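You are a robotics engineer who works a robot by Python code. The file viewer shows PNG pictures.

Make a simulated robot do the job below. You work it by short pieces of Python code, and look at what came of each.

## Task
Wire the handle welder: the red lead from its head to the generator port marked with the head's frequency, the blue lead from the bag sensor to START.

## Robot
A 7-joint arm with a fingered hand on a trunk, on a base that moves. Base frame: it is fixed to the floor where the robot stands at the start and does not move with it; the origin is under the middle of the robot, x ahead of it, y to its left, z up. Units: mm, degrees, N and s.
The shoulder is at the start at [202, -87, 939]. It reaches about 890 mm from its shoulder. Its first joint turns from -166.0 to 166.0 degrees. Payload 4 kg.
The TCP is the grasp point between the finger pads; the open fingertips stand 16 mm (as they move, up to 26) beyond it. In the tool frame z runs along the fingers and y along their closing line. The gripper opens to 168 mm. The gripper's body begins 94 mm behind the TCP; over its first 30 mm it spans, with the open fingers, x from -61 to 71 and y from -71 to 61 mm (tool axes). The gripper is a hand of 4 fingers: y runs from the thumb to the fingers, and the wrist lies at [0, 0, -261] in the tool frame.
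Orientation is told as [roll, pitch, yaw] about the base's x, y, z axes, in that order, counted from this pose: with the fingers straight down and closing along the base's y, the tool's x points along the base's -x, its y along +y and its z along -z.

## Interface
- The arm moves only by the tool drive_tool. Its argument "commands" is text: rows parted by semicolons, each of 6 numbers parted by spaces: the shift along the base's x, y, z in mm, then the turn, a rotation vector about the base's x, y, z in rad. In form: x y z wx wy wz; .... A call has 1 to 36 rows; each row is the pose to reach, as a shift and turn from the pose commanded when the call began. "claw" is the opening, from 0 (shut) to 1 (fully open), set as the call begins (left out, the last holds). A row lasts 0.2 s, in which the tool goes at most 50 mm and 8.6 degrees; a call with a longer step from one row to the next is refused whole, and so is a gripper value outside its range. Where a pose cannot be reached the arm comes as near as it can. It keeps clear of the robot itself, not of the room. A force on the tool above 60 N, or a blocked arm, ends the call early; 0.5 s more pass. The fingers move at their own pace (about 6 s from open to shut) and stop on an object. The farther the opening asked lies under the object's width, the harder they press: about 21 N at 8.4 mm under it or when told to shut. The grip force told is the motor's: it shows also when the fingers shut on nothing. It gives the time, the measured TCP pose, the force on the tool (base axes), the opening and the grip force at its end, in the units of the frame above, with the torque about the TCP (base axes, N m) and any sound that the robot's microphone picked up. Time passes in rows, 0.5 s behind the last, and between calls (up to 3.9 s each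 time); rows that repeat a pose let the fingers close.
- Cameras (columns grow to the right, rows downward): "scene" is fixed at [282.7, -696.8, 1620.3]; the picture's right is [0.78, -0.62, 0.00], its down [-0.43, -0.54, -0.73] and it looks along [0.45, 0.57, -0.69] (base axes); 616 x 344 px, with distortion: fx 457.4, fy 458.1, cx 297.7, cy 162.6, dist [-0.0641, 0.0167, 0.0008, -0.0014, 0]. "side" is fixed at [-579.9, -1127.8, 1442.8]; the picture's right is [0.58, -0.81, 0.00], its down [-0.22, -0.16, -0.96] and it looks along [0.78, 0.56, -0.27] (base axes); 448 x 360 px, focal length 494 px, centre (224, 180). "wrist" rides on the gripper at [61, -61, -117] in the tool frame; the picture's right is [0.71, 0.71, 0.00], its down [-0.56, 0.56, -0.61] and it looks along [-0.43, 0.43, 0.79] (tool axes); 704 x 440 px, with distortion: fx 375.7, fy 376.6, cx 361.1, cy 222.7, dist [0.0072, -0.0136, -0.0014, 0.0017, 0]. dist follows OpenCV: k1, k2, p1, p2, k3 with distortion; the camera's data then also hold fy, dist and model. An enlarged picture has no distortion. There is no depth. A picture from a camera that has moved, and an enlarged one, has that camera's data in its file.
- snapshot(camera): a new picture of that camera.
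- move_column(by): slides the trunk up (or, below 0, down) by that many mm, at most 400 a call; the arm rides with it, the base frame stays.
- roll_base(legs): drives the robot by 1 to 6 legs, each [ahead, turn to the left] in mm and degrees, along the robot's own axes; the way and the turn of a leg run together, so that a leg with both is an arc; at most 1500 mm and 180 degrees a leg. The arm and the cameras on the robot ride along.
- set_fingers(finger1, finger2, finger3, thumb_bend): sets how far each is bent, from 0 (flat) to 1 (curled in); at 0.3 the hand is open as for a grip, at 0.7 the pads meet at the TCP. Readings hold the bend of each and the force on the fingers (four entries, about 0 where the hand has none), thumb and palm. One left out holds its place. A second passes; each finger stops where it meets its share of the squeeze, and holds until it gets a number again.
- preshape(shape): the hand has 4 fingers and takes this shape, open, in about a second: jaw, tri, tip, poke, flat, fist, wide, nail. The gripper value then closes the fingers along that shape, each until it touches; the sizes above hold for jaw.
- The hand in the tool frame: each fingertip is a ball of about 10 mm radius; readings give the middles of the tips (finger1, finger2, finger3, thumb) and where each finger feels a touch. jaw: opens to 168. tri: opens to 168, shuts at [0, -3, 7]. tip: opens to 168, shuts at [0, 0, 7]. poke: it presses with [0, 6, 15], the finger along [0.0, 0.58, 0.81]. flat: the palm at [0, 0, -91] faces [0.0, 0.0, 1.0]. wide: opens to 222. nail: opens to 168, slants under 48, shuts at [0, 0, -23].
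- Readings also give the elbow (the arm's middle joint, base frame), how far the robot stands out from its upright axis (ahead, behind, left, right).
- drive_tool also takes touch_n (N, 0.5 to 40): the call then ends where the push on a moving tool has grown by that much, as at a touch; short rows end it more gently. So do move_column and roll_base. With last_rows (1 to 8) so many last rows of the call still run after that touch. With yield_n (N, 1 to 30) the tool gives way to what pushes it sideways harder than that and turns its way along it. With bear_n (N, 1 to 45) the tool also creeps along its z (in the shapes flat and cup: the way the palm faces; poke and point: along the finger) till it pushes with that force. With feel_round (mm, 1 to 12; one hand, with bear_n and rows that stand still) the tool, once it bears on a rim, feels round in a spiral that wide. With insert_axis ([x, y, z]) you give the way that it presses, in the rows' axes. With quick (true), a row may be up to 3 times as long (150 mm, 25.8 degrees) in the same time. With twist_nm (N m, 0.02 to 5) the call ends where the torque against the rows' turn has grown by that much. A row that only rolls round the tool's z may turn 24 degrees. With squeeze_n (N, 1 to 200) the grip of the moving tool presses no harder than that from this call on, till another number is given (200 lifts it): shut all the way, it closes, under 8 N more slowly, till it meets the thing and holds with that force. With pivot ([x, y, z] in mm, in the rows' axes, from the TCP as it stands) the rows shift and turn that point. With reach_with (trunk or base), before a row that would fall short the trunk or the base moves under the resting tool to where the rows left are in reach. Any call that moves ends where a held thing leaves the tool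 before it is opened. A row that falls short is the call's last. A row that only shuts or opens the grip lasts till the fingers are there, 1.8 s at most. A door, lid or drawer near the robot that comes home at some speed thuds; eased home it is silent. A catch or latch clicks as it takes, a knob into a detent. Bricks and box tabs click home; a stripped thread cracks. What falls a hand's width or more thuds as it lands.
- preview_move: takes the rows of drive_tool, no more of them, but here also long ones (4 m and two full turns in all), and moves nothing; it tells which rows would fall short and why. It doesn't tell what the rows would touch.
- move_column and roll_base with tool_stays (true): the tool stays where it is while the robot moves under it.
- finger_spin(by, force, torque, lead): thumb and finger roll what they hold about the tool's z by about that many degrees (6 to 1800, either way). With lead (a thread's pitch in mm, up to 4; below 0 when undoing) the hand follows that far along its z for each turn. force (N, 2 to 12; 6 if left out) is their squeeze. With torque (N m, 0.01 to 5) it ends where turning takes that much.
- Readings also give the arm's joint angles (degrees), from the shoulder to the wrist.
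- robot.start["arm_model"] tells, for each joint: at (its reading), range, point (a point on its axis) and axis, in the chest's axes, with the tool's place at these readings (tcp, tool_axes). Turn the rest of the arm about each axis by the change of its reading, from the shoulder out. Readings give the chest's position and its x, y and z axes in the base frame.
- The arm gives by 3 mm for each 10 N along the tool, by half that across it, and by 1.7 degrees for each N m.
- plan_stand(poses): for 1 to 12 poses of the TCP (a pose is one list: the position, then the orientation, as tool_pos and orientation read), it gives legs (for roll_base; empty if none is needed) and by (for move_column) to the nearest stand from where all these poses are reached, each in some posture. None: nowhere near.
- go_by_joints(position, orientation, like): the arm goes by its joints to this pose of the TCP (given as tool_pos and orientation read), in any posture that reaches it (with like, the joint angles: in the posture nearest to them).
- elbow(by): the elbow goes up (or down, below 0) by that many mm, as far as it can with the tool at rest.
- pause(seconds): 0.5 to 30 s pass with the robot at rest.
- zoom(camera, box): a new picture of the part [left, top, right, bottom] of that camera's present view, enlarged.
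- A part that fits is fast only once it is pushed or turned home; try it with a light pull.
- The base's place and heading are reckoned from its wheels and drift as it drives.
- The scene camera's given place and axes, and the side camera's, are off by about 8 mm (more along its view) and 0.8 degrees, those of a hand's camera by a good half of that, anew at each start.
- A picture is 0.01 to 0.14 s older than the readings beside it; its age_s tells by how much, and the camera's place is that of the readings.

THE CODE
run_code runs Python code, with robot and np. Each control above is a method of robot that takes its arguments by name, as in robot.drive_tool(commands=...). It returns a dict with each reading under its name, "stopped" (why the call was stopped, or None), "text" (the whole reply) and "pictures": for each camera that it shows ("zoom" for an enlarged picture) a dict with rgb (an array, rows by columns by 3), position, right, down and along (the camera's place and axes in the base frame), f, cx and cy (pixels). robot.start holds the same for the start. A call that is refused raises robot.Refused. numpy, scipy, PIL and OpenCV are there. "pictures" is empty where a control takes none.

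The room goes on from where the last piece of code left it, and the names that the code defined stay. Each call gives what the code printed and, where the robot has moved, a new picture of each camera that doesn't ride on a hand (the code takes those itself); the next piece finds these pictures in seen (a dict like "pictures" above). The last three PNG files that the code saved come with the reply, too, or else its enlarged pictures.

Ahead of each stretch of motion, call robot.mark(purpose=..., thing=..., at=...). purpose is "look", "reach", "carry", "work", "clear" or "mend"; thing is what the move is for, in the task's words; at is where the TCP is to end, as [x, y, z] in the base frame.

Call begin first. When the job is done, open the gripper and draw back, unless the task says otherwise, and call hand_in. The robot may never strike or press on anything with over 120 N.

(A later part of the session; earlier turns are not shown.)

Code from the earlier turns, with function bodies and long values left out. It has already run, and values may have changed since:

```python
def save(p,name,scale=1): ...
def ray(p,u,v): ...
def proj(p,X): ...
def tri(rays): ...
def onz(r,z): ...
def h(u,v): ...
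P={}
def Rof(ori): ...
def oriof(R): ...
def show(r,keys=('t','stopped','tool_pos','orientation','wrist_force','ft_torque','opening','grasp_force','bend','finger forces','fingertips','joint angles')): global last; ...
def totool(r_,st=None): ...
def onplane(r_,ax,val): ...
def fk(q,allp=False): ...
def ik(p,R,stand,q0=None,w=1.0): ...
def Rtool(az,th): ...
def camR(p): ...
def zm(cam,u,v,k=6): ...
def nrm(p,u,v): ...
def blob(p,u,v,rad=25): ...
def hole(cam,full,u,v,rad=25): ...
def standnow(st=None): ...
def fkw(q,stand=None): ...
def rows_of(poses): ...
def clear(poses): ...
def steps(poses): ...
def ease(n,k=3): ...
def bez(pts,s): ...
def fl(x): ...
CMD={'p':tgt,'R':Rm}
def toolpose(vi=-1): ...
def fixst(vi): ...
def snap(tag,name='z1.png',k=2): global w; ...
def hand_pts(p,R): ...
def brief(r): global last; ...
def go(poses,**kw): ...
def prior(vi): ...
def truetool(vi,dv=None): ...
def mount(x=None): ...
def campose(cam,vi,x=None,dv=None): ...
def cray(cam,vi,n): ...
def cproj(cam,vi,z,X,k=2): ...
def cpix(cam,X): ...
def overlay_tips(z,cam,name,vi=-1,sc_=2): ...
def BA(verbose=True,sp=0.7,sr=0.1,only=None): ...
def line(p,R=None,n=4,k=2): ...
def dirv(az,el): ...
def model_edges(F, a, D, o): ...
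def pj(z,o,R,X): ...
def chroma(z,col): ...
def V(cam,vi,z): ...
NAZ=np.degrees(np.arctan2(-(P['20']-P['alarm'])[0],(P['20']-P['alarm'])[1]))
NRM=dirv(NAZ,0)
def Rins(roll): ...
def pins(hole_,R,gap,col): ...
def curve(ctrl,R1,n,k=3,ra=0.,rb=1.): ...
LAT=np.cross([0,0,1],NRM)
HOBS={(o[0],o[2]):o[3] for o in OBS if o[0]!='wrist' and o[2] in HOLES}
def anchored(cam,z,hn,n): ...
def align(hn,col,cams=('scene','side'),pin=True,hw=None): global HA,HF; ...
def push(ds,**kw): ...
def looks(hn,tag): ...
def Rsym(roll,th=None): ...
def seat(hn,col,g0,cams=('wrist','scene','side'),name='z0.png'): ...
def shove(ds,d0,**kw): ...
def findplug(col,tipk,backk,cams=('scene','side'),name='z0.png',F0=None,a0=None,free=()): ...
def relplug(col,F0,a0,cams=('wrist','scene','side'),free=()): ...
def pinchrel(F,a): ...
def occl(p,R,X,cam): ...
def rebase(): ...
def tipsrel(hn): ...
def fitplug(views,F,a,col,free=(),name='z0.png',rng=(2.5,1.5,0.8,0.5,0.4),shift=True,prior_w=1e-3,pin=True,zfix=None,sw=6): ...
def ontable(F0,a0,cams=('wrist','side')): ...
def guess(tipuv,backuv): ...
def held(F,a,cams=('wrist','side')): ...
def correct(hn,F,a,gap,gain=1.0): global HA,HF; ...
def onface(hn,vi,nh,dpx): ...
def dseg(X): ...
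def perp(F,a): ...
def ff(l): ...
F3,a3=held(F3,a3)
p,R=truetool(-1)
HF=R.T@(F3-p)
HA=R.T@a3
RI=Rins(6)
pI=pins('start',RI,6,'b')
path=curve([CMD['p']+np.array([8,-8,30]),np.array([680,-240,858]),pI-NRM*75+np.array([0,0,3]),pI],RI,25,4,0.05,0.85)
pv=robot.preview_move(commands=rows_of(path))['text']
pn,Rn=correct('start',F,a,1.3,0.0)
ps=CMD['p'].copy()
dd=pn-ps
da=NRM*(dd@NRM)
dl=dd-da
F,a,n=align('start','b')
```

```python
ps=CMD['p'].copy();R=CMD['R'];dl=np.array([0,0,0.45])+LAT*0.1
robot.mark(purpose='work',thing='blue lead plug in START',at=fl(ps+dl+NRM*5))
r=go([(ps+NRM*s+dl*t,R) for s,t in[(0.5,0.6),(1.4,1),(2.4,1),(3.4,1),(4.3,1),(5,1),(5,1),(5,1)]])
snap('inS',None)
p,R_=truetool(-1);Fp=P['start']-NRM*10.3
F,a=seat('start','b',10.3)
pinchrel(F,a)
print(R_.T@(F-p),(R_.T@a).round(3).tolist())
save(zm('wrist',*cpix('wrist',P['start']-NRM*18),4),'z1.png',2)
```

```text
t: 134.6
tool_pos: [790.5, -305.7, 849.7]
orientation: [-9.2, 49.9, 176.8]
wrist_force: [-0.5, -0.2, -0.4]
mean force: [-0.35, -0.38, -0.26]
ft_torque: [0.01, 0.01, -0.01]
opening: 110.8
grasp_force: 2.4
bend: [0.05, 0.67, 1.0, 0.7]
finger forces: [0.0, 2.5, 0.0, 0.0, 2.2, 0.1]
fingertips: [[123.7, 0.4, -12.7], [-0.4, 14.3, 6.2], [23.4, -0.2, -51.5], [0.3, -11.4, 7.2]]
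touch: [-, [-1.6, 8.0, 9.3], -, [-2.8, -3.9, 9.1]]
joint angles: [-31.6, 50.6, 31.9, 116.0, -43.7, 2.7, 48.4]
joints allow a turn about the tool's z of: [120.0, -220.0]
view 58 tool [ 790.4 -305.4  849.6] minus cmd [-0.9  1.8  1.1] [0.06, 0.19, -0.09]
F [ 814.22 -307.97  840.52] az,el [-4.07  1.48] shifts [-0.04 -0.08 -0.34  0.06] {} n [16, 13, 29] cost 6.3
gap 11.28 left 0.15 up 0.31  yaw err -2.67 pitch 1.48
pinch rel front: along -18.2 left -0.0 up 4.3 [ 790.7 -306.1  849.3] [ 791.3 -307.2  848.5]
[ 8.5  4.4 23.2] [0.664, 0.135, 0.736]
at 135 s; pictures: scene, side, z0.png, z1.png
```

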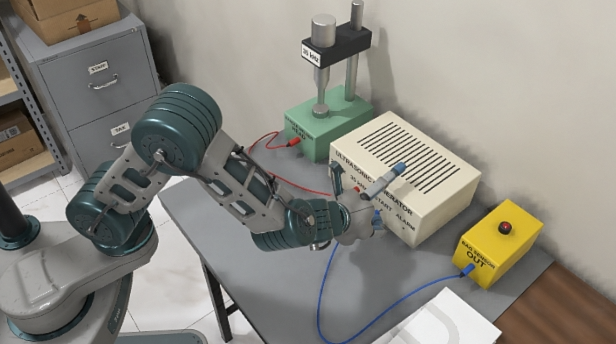

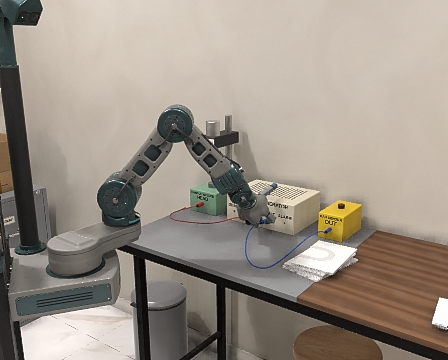

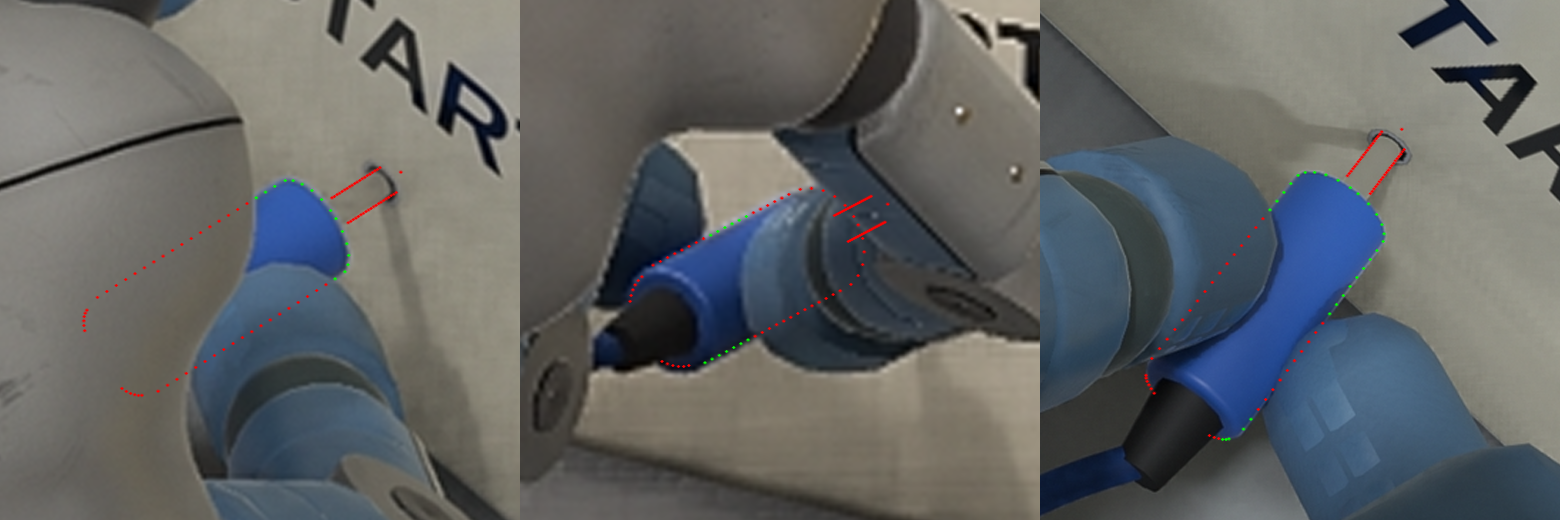

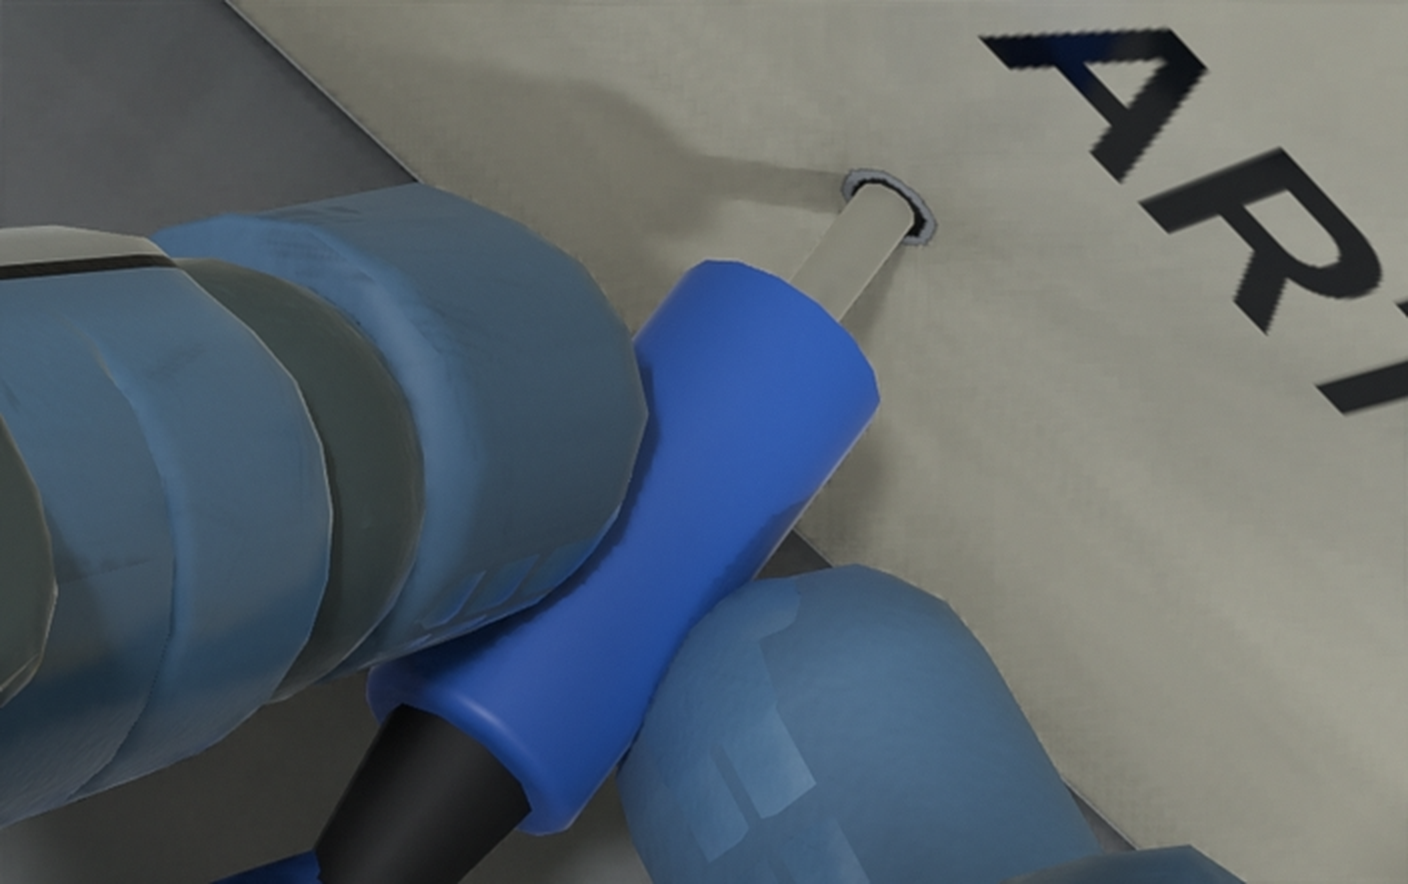

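```python
def stepin(ds,dl,g0,tag):
    global F,a
    ps=CMD['p'].copy();R=CMD['R'];n_=max(3,int(round(ds/0.9)))
    robot.mark(purpose='work',thing='blue lead plug in START',at=fl(ps+dl+NRM*ds))
    r=go([(ps+(NRM*ds+dl)*s,R) for s in list(np.arange(1,n_+1)/n_)+[1,1]])
    snap(tag,None)
    F,a=seat('start','b',g0);pinchrel(F,a);p,R_=truetool(-1)
    print(R_.T@(F-p),(R_.T@a).round(3).tolist())
    save(zm('wrist',*cpix('wrist',P['start']-NRM*18),4),'z1.png',2)
stepin(3.2,-LAT*1.1+np.array([0,0,0.3]),9.0,'inS2')
```

```text
t: 135.8
tool_pos: [793.8, -306.2, 850.4]
orientation: [-9.2, 49.9, 176.9]
wrist_force: [0.2, 0.1, 0.5]
ft_torque: [-0.03, 0.02, -0.01]
opening: 110.9
grasp_force: 0.4
bend: [0.05, 0.68, 1.0, 0.7]
finger forces: [0.1, 0.3, 0.0, 0.0, 0.2, 0.0]
fingertips: [[123.7, 0.4, -12.7], [-0.3, 14.3, 6.9], [23.4, -0.2, -51.5], [0.4, -9.7, 7.0]]
joint angles: [-31.5, 50.1, 32.3, 115.0, -43.5, 2.9, 49.1]
joints allow a turn about the tool's z of: [120.0, -220.0]
stopped in row 5: the held thing left the tool; the commanded pose is now the measured one
STOPPED stopped in row 5: the held thing left the tool; the commanded pose is now the measured one
view 59 tool [ 793.7 -306.7  849.1] minus cmd [-0.1 -0.5 -1.3] [0.02, 0.12, 0.04]
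F [ 815.34 -311.13  827.18] az,el [-10.09 -12.31] shifts [-0.01  0.01  0.01 -0.  ] {} n [0, 9, 10] cost 1.3
gap 10.08 left -2.97 up -13.03  yaw err -8.48 pitch -12.31
pinch rel front: along -19.9 left 0.4 up 18.2 [ 793.8 -306.4  850. ] [ 793.8 -306.2  850.4]
[-3.3  8.6 30.4] [0.462, 0.258, 0.848]
at 136 s; pictures: scene, side, z0.png, z1.png
```

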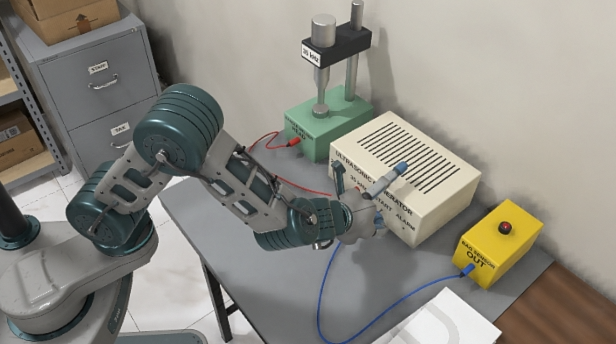

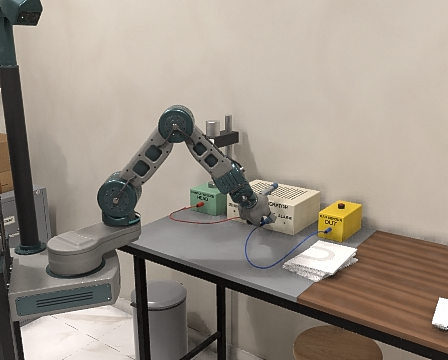

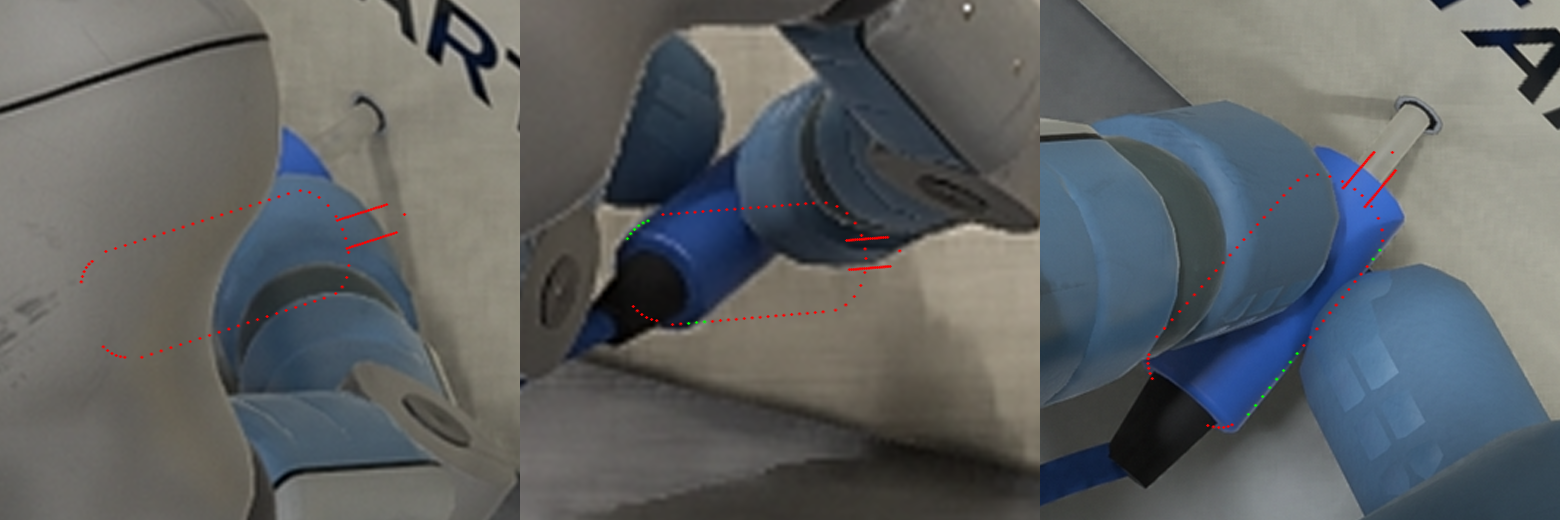

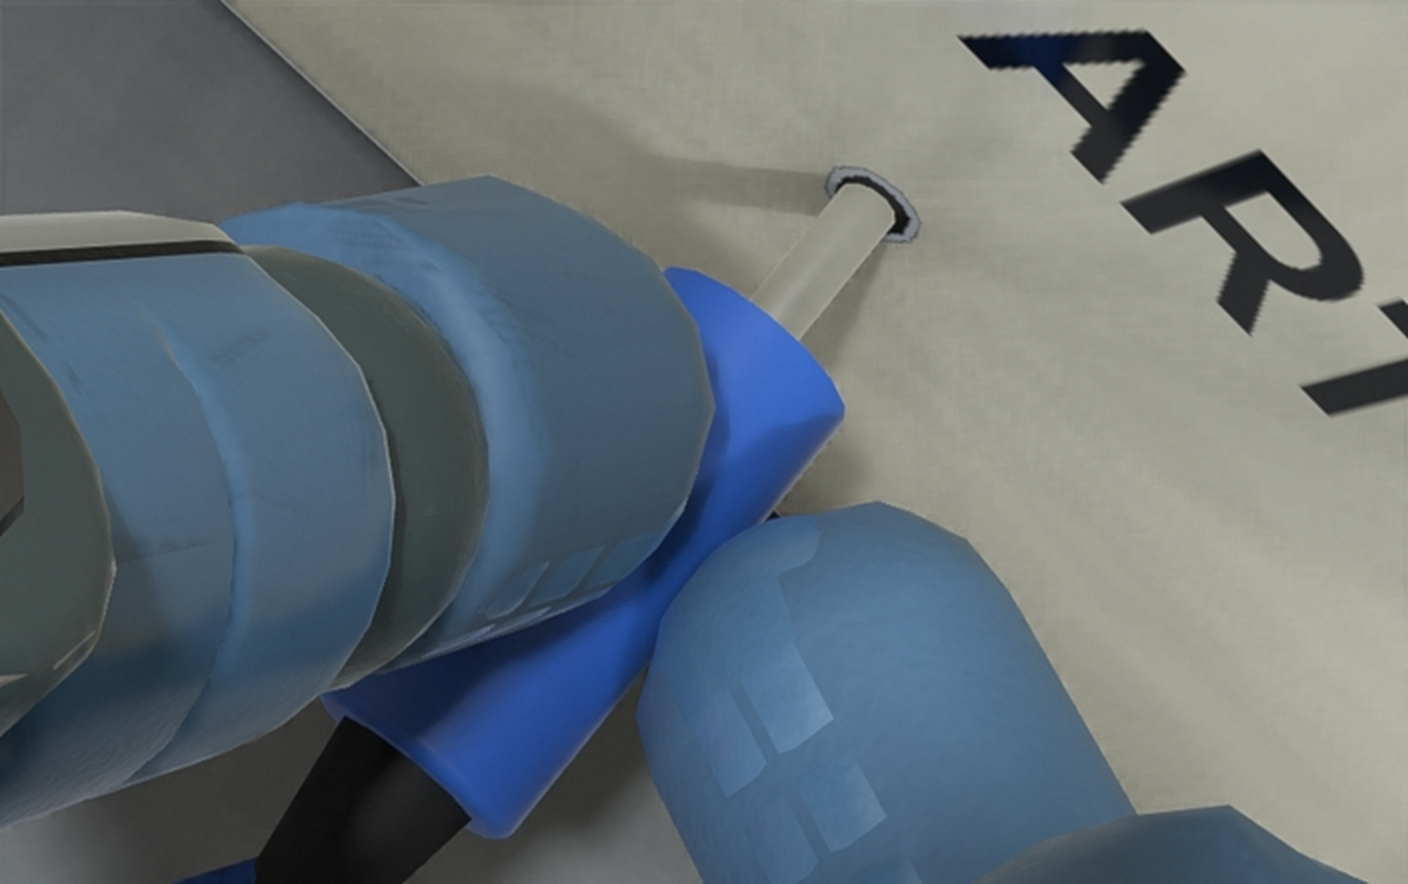

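```python
def hang(hn,el,az=NAZ,g=11.3,cams=('wrist','scene','side')):
    ag=dirv(az,el);Fg=P[hn]-ag*g-np.array([0,0,0.4])
    vs=[V(c,-1,zm(c,*cpix(c,Fg-ag*8),2.6 if c=='wrist' else 6)) for c in cams];vs=vs[1:]+vs[:1]
    F,a=fitplug(vs,Fg,ag,'b',pin=False,rng=(1.6,1.2,0.8,0.5,0.4));t=F+a*14-P[hn]
    print('tip rel hole along %.2f left %.2f up %.2f'%(t@NRM,t@LAT,t[2]));pinchrel(F,a);return F,a
snap('hangS')
F,a=hang('start',15,-2)
```

```text
view 60 tool [ 793.7 -306.7  849.1] minus cmd [-0.1 -0.5 -1.3] [0.02, 0.12, 0.04]
F [ 814.9 -307.6  838.1] az,el [-2.48 11.12] shifts [ 0.    0.    0.12 -0.1 ] {} n [5, 14, 22] cost 2.7
tip rel hole along 3.12 left 0.28 up 0.59
pinch rel front: along -13.9 left -0.9 up 7.2 [ 793.8 -306.4  850. ] [ 793.8 -306.2  850.4]
at 136 s; pictures: z1.png, z0.png
```

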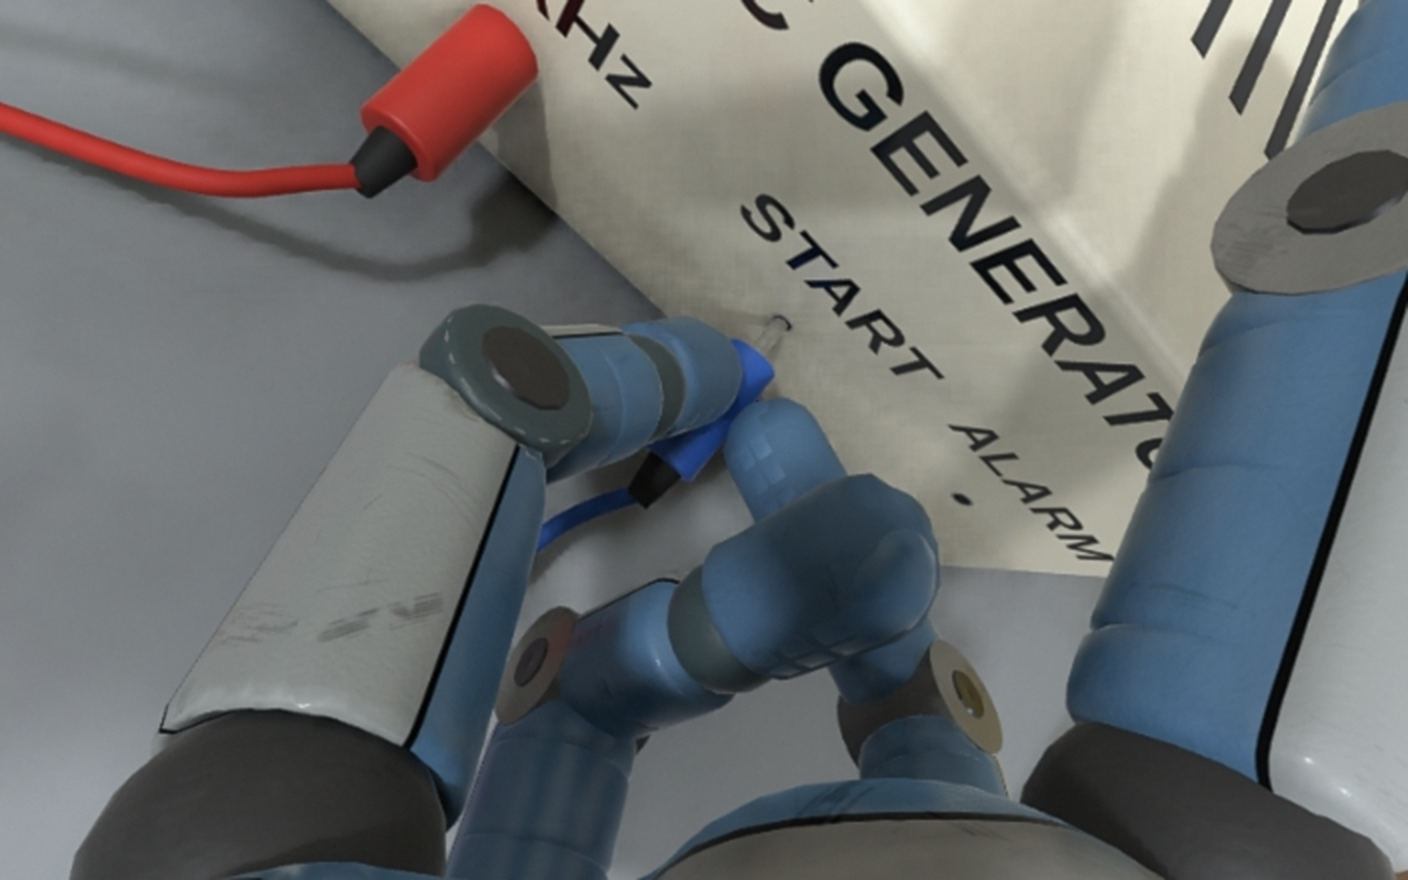

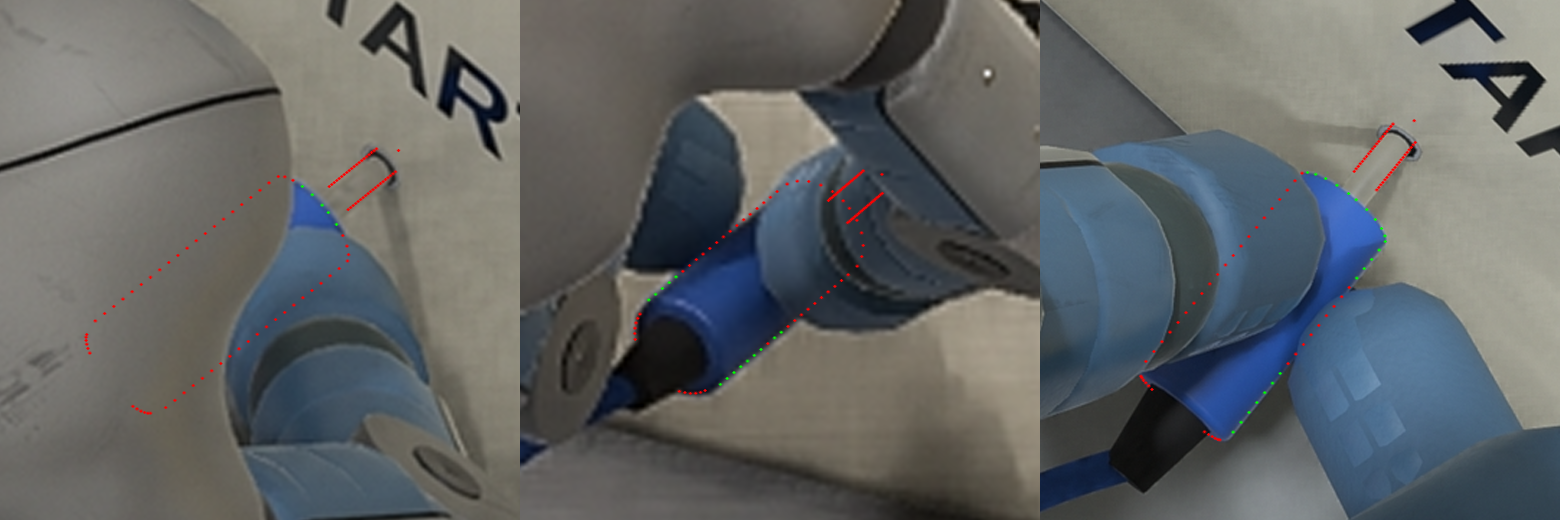

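```python
robot.mark(purpose='mend',thing='blue lead plug in START',at=fl(P['start']-NRM*42+np.array([0,0,-4])))
r=robot.set_fingers(finger2=0.66,thumb_bend=0.66);brief(r)
snap('hangS2')
F,a=hang('start',13,-2)
```

```text
t: 136.8
tool_pos: [793.7, -306.5, 850.2]
orientation: [-9.2, 49.9, 176.8]
wrist_force: [-0.4, 0.5, -1.4]
mean force: [0.1, -0.28, -0.27]
ft_torque: [-0.03, -0.03, 0.02]
opening: 111.5
grasp_force: 0.1
bend: [0.05, 0.66, 1.0, 0.67]
finger forces: [0.1, 0.1, 0.0, 0.0, 0.0, 0.0]
fingertips: [[123.7, 0.4, -12.7], [0.2, 16.5, 6.6], [23.4, -0.2, -51.5], [0.8, -17.9, 6.9]]
joint angles: [-31.5, 50.1, 32.3, 115.0, -43.5, 2.9, 49.1]
view 61 tool [ 793.7 -306.8  848.9] minus cmd [-0.1 -0.6 -1.5] [0.02, 0.13, 0.02]
F [ 814.9  -307.73  837.83] az,el [-2.76  9.29] shifts [-0.01 -0.02  0.13 -0.08] {} n [6, 36, 41] cost 5.5
tip rel hole along 3.20 left 0.08 up -0.11
pinch rel front: along -14.3 left 1.9 up 8.1 [ 793.7 -306.5  849.8] [ 793.8 -306.2  850.4]
at 137 s; pictures: scene, side, z1.png, z0.png
```

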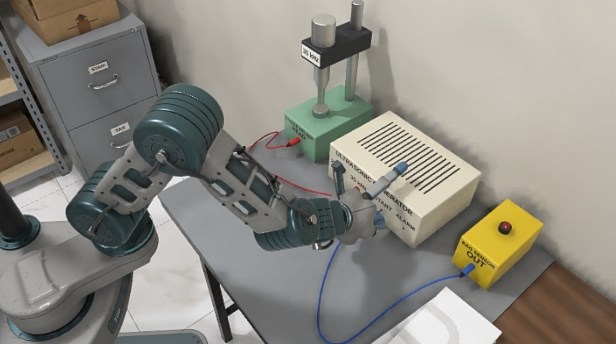

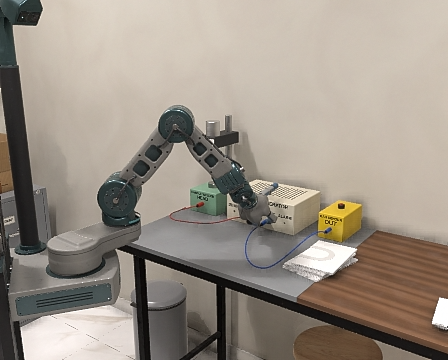

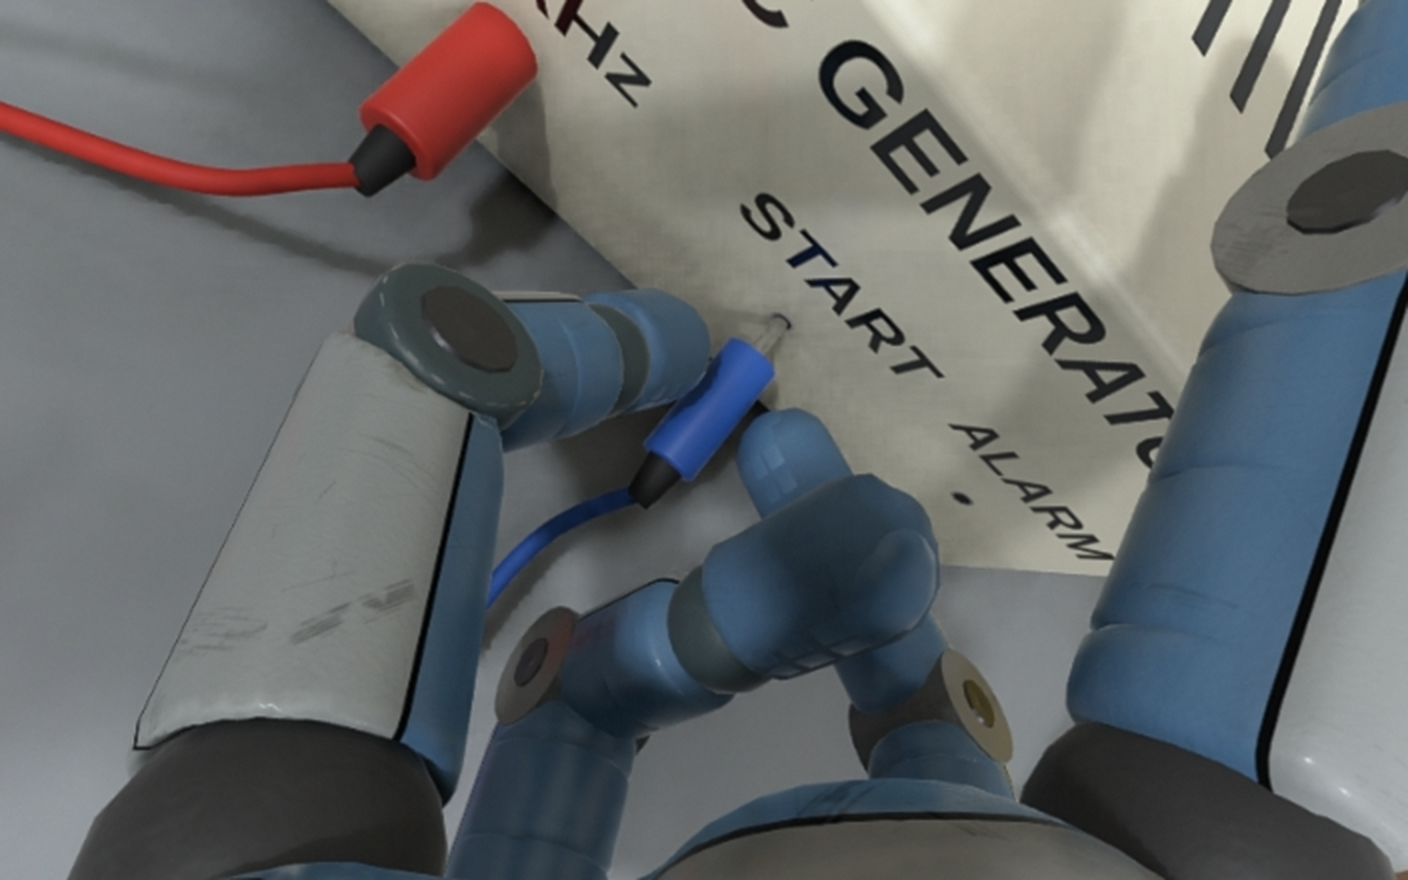

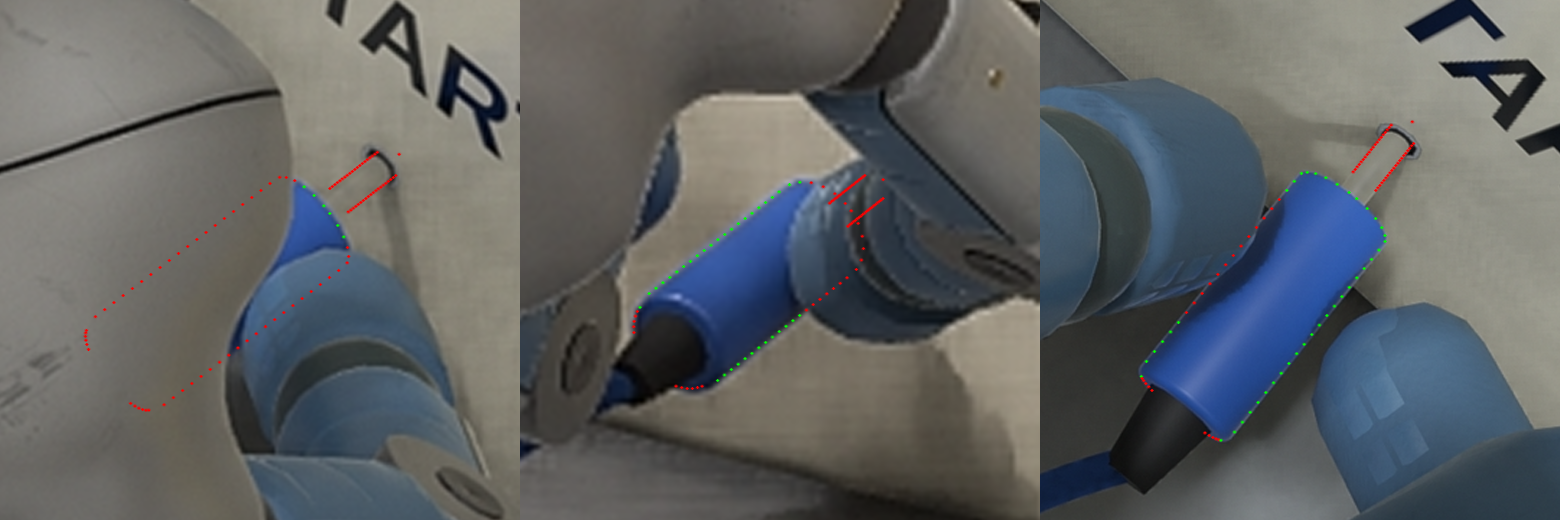

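```python
Rq=Rtool(NAZ-0.5,44)
cT=F-a*(29.7+5.0)+np.array([0,0,-0.5])
pT=cT-Rq@np.array([0,0,7.])
p,R_=truetool(-1);pc=CMD['p']+(pT-p)
path=line(pc,Rq,6)+[(pc,Rq)]
print(pT,pc,robot.preview_move(commands=rows_of(path))['text'])
robot.mark(purpose='mend',thing='blue lead plug in START',at=fl(pc))
r=go(path)
snap('behindS')
F,a=hang('start',9.3,-2.7,11)
p,R_=truetool(-1);c=p+R_@np.array([0,0,7.]);d=c-F;print('along',d@a,'perp',d-a*(d@a))
```

```text
[ 775.8 -305.9  836.8] [ 775.9 -305.6  837.3] every row is in reach
fingertips at the last pose, as now bent (base frame): [[857.0, -309.0, 931.0], [780.0, -324.0, 832.0], [757.0, -306.0, 891.0], [781.0, -289.0, 832.0]]
t: 138.7
tool_pos: [776.8, -306.5, 836.7]
orientation: [-0.2, 44.1, 177.7]
wrist_force: [0.2, 0.0, 0.2]
ft_torque: [0.03, 0.0, 0.0]
opening: 111.5
grasp_force: 0.1
bend: [0.05, 0.66, 1.0, 0.67]
finger forces: [0.0, 0.0, 0.0, 0.0, 0.0, 0.1]
fingertips: [[123.7, 0.4, -12.7], [0.2, 16.5, 6.6], [23.4, -0.2, -51.5], [0.8, -17.9, 6.9]]
joint angles: [-37.2, 51.5, 26.7, 120.3, -31.1, 0.1, 51.8]
joints allow a turn about the tool's z of: [120.0, -230.0]
view 62 tool [ 777.1 -305.8  836.7] minus cmd [ 1.2 -0.2 -0.6] [0.29, -0.0, -0.19]
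F [ 814.92 -307.88  837.98] az,el [-2.7   9.88] shifts [-0.02 -0.05 -0.08 -0.14] {} n [55, 13, 59] cost 5.0
tip rel hole along 3.20 left -0.05 up 0.18
pinch rel front: along -33.8 left 0.9 up -5.6 [ 776.6 -306.   836.9] [ 775.9 -305.6  837.3]
along -34.05554394335437 perp [ 0.1  0.2 -0.3]
at 139 s; pictures: scene, side, z1.png, z0.png
```

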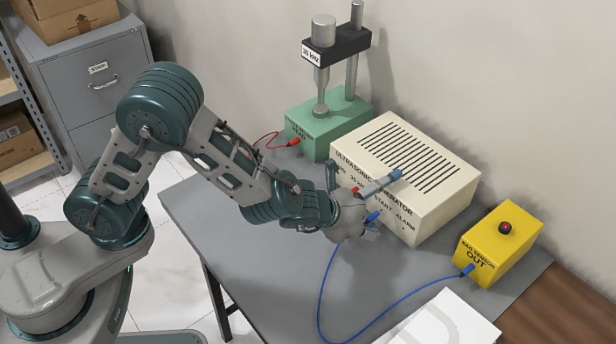

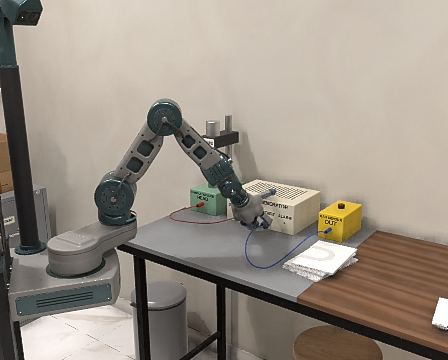

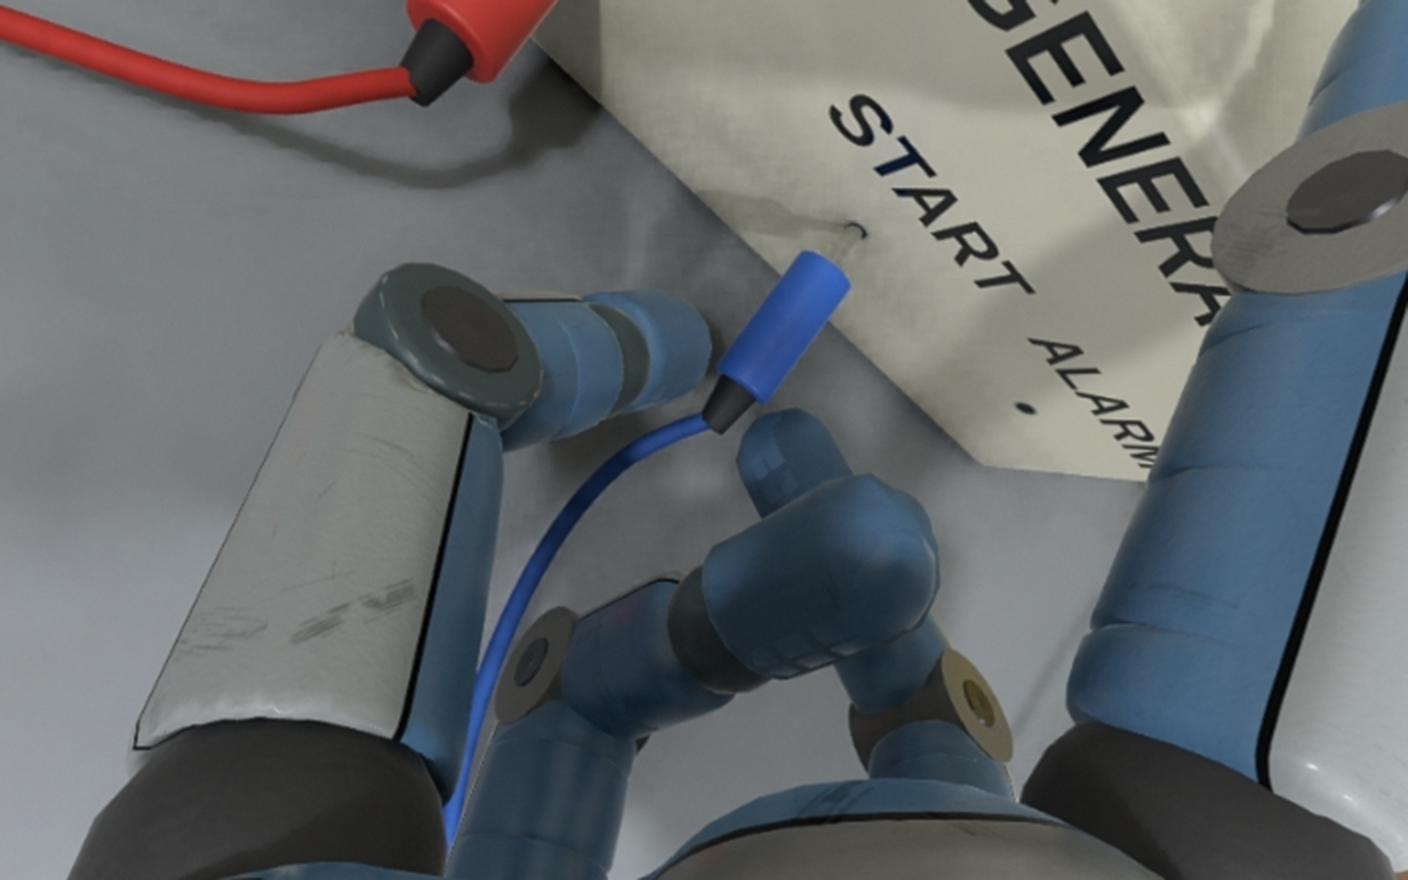

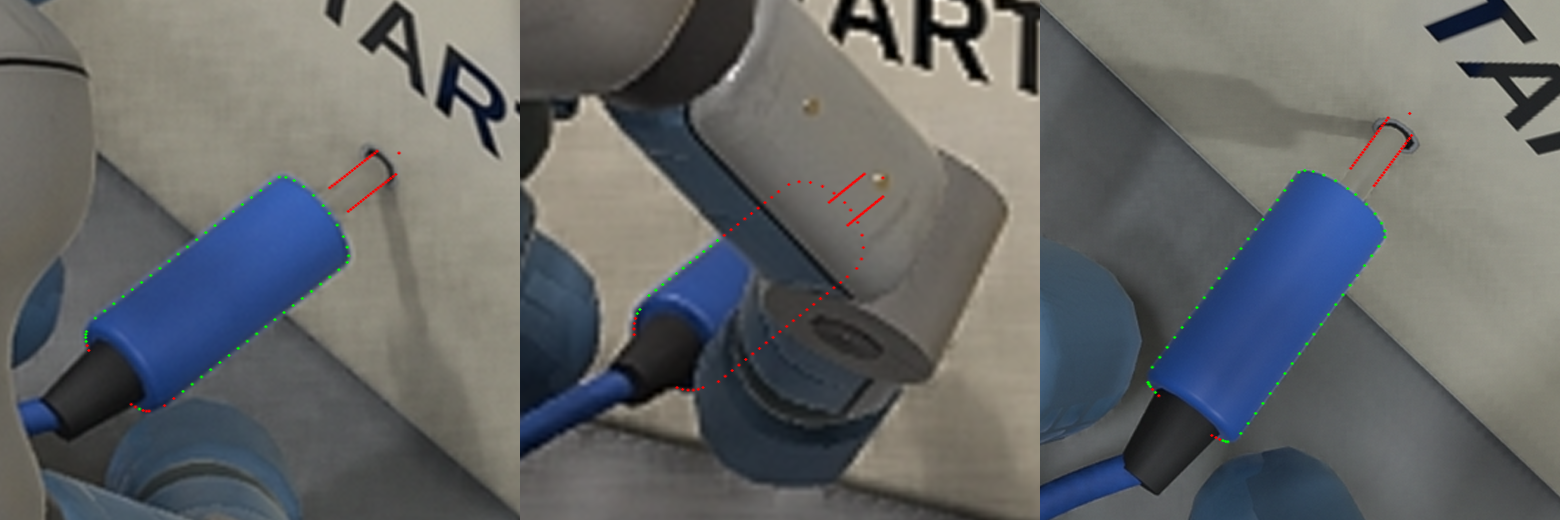

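```python
r=robot.set_fingers(finger2=0.696,thumb_bend=0.696);brief(r)
snap('shS')
def rel():
    p,R_=truetool(-1);c=p+R_@((np.array(last['fingertips'][1])+last['fingertips'][3])/2);d=c-F;print('pinch along %.1f'%(d@a),'perp',d-a*(d@a))
    e=F-a*31-P['start'];print('rear rel axis left %.2f up %.2f'%(e@LAT,e[2]));return e
F,a=hang('start',9.6,-2.7,11);e=rel()
```

```text
t: 139.8
tool_pos: [776.7, -306.8, 836.7]
orientation: [-0.2, 44.1, 177.7]
wrist_force: [0.4, -0.8, -0.4]
mean force: [-0.12, -0.01, -0.24]
ft_torque: [-0.03, 0.0, -0.05]
opening: 110.7
grasp_force: 2.9
bend: [0.05, 0.69, 1.0, 0.68]
finger forces: [0.0, 3.1, 0.1, 0.0, 2.6, 0.1]
fingertips: [[123.7, 0.4, -12.7], [-0.1, 11.9, 8.3], [23.4, -0.2, -51.5], [0.2, -11.9, 5.0]]
touch: [-, [3.9, 4.4, 9.7], -, [1.7, -5.0, 9.0]]
joint angles: [-37.2, 51.5, 26.6, 120.3, -31.1, 0.1, 51.8]
view 63 tool [ 777.  -306.1  836.7] minus cmd [ 1.1 -0.5 -0.6] [0.29, -0.0, -0.2]
F [ 814.71 -307.79  838.28] az,el [-2.82  9.73] shifts [-0.05 -0.07  0.02 -0.1 ] {} n [47, 8, 47] cost 2.7
tip rel hole along 2.99 left 0.01 up 0.44
pinch rel front: along -34.1 left -0.2 up -6.1 [ 776.5 -306.2  836.9] [ 775.9 -305.6  837.3]
pinch along -34.1 perp [ 0.  -0.2 -0.3]
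rear rel axis left 1.10 up -7.16
at 140 s; pictures: scene, side, z1.png, z0.png
```

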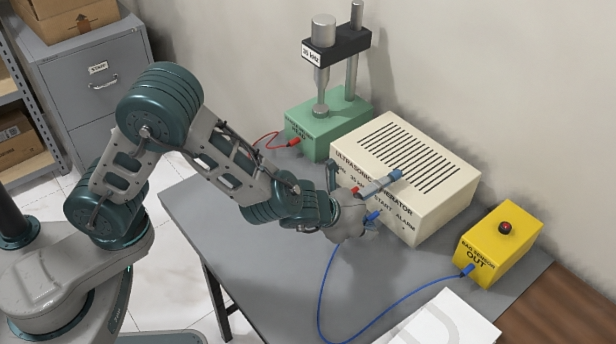

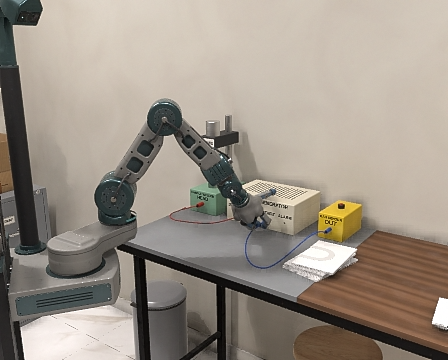

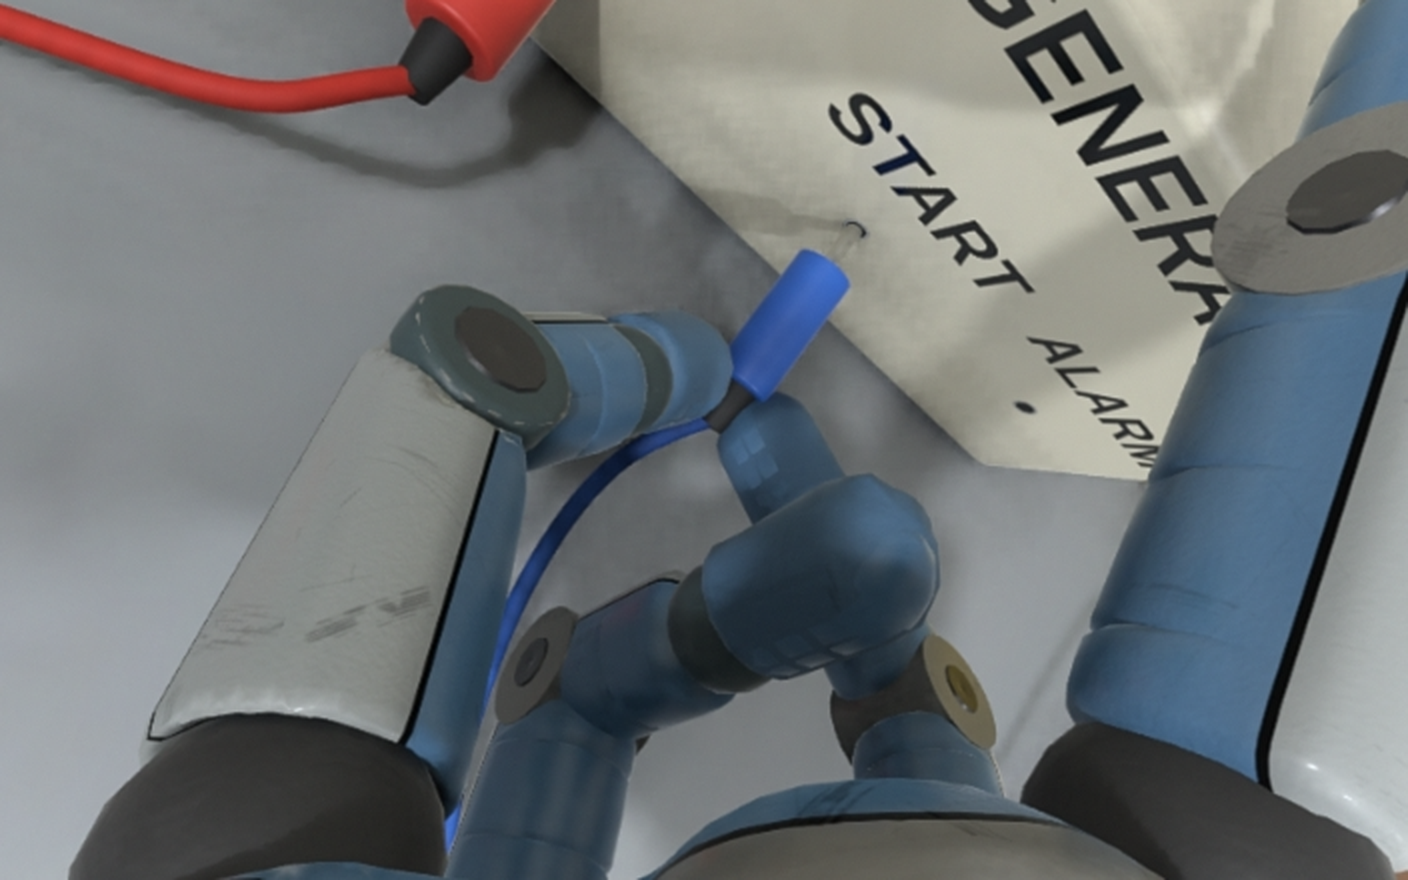

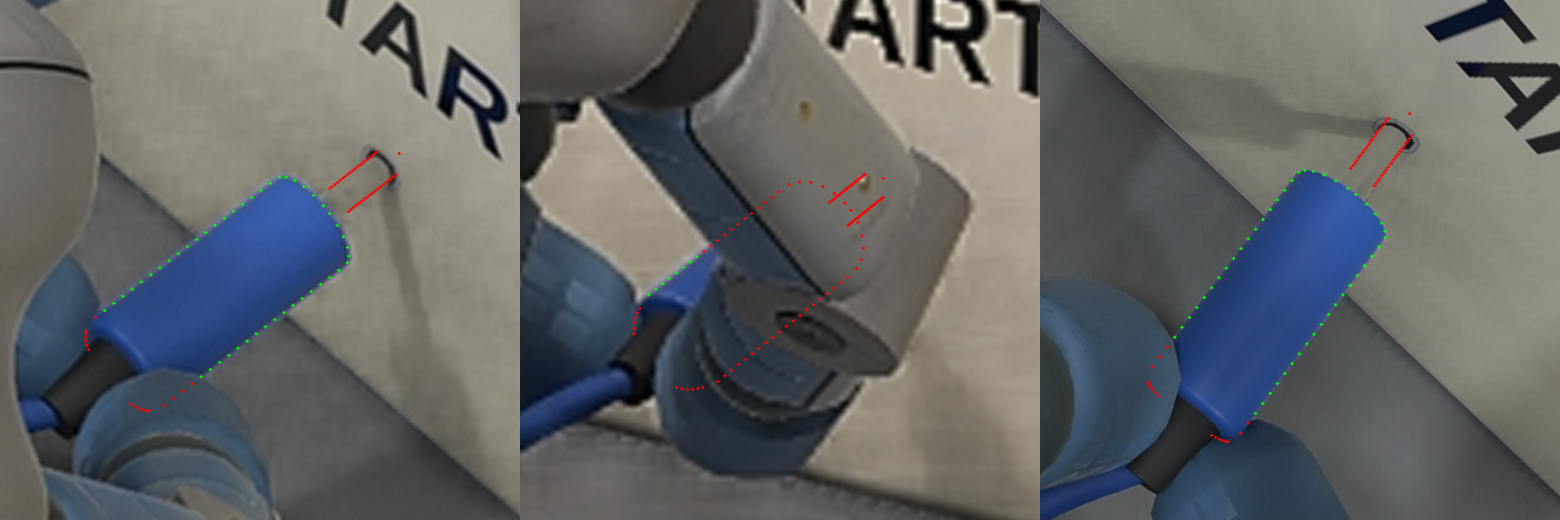

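```python
ps=CMD['p'].copy();R=CMD['R'];dl=-LAT*1.1+np.array([0,0,7.0])
p0=ps+dl
robot.mark(purpose='work',thing='blue lead plug in START',at=fl(p0+NRM*11))
r=go([(ps+NRM*s+dl*t,R) for s,t in[(0.4,0.1),(0.7,0.3),(0.9,0.55),(1.1,0.8),(1.5,0.95),(2.4,1),(3.6,1),(4.8,1),(6,1),(6,1),(6,1)]])
snap('pushS',None)
F,a=seat('start','b',6.8);e=rel()
save(zm('wrist',*cpix('wrist',P['start']-NRM*18),4),'z1.png',2)
```

```text
t: 142.2
tool_pos: [780.8, -308.4, 844.6]
orientation: [-0.2, 44.1, 177.7]
wrist_force: [-3.7, 0.3, -1.0]
mean force: [-3.65, 0.05, 0.05]
ft_torque: [-0.06, 0.02, 0.03]
opening: 110.8
grasp_force: 3.0
bend: [0.05, 0.68, 1.0, 0.69]
finger forces: [0.0, 3.9, 0.0, 0.0, 2.2, 0.1]
fingertips: [[123.7, 0.4, -12.7], [-0.1, 11.9, 8.3], [23.4, -0.2, -51.5], [-0.8, -12.3, 6.5]]
touch: [-, [2.6, 5.8, 10.2], -, [2.9, -5.8, 10.4]]
joint angles: [-37.1, 50.9, 26.1, 119.0, -30.8, 1.4, 53.1]
joints allow a turn about the tool's z of: [120.0, -230.0]
view 64 tool [ 781.7 -308.9  843.9] minus cmd [-0.2 -2.  -0.5] [0.08, -0.1, -0.22]
F [ 819.38 -308.62  840.02] az,el [0.54 1.41] shifts [-0.02 -0.03 -0.17  0.15] {} n [46, 9, 45] cost 4.6
gap 6.11 left -0.37 up -0.19  yaw err 1.95 pitch 1.41
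pinch along -33.1 perp [ 0.   0.9 -0.6]
rear rel axis left -1.42 up -0.95
at 142 s; pictures: scene, side, z0.png, z1.png
```

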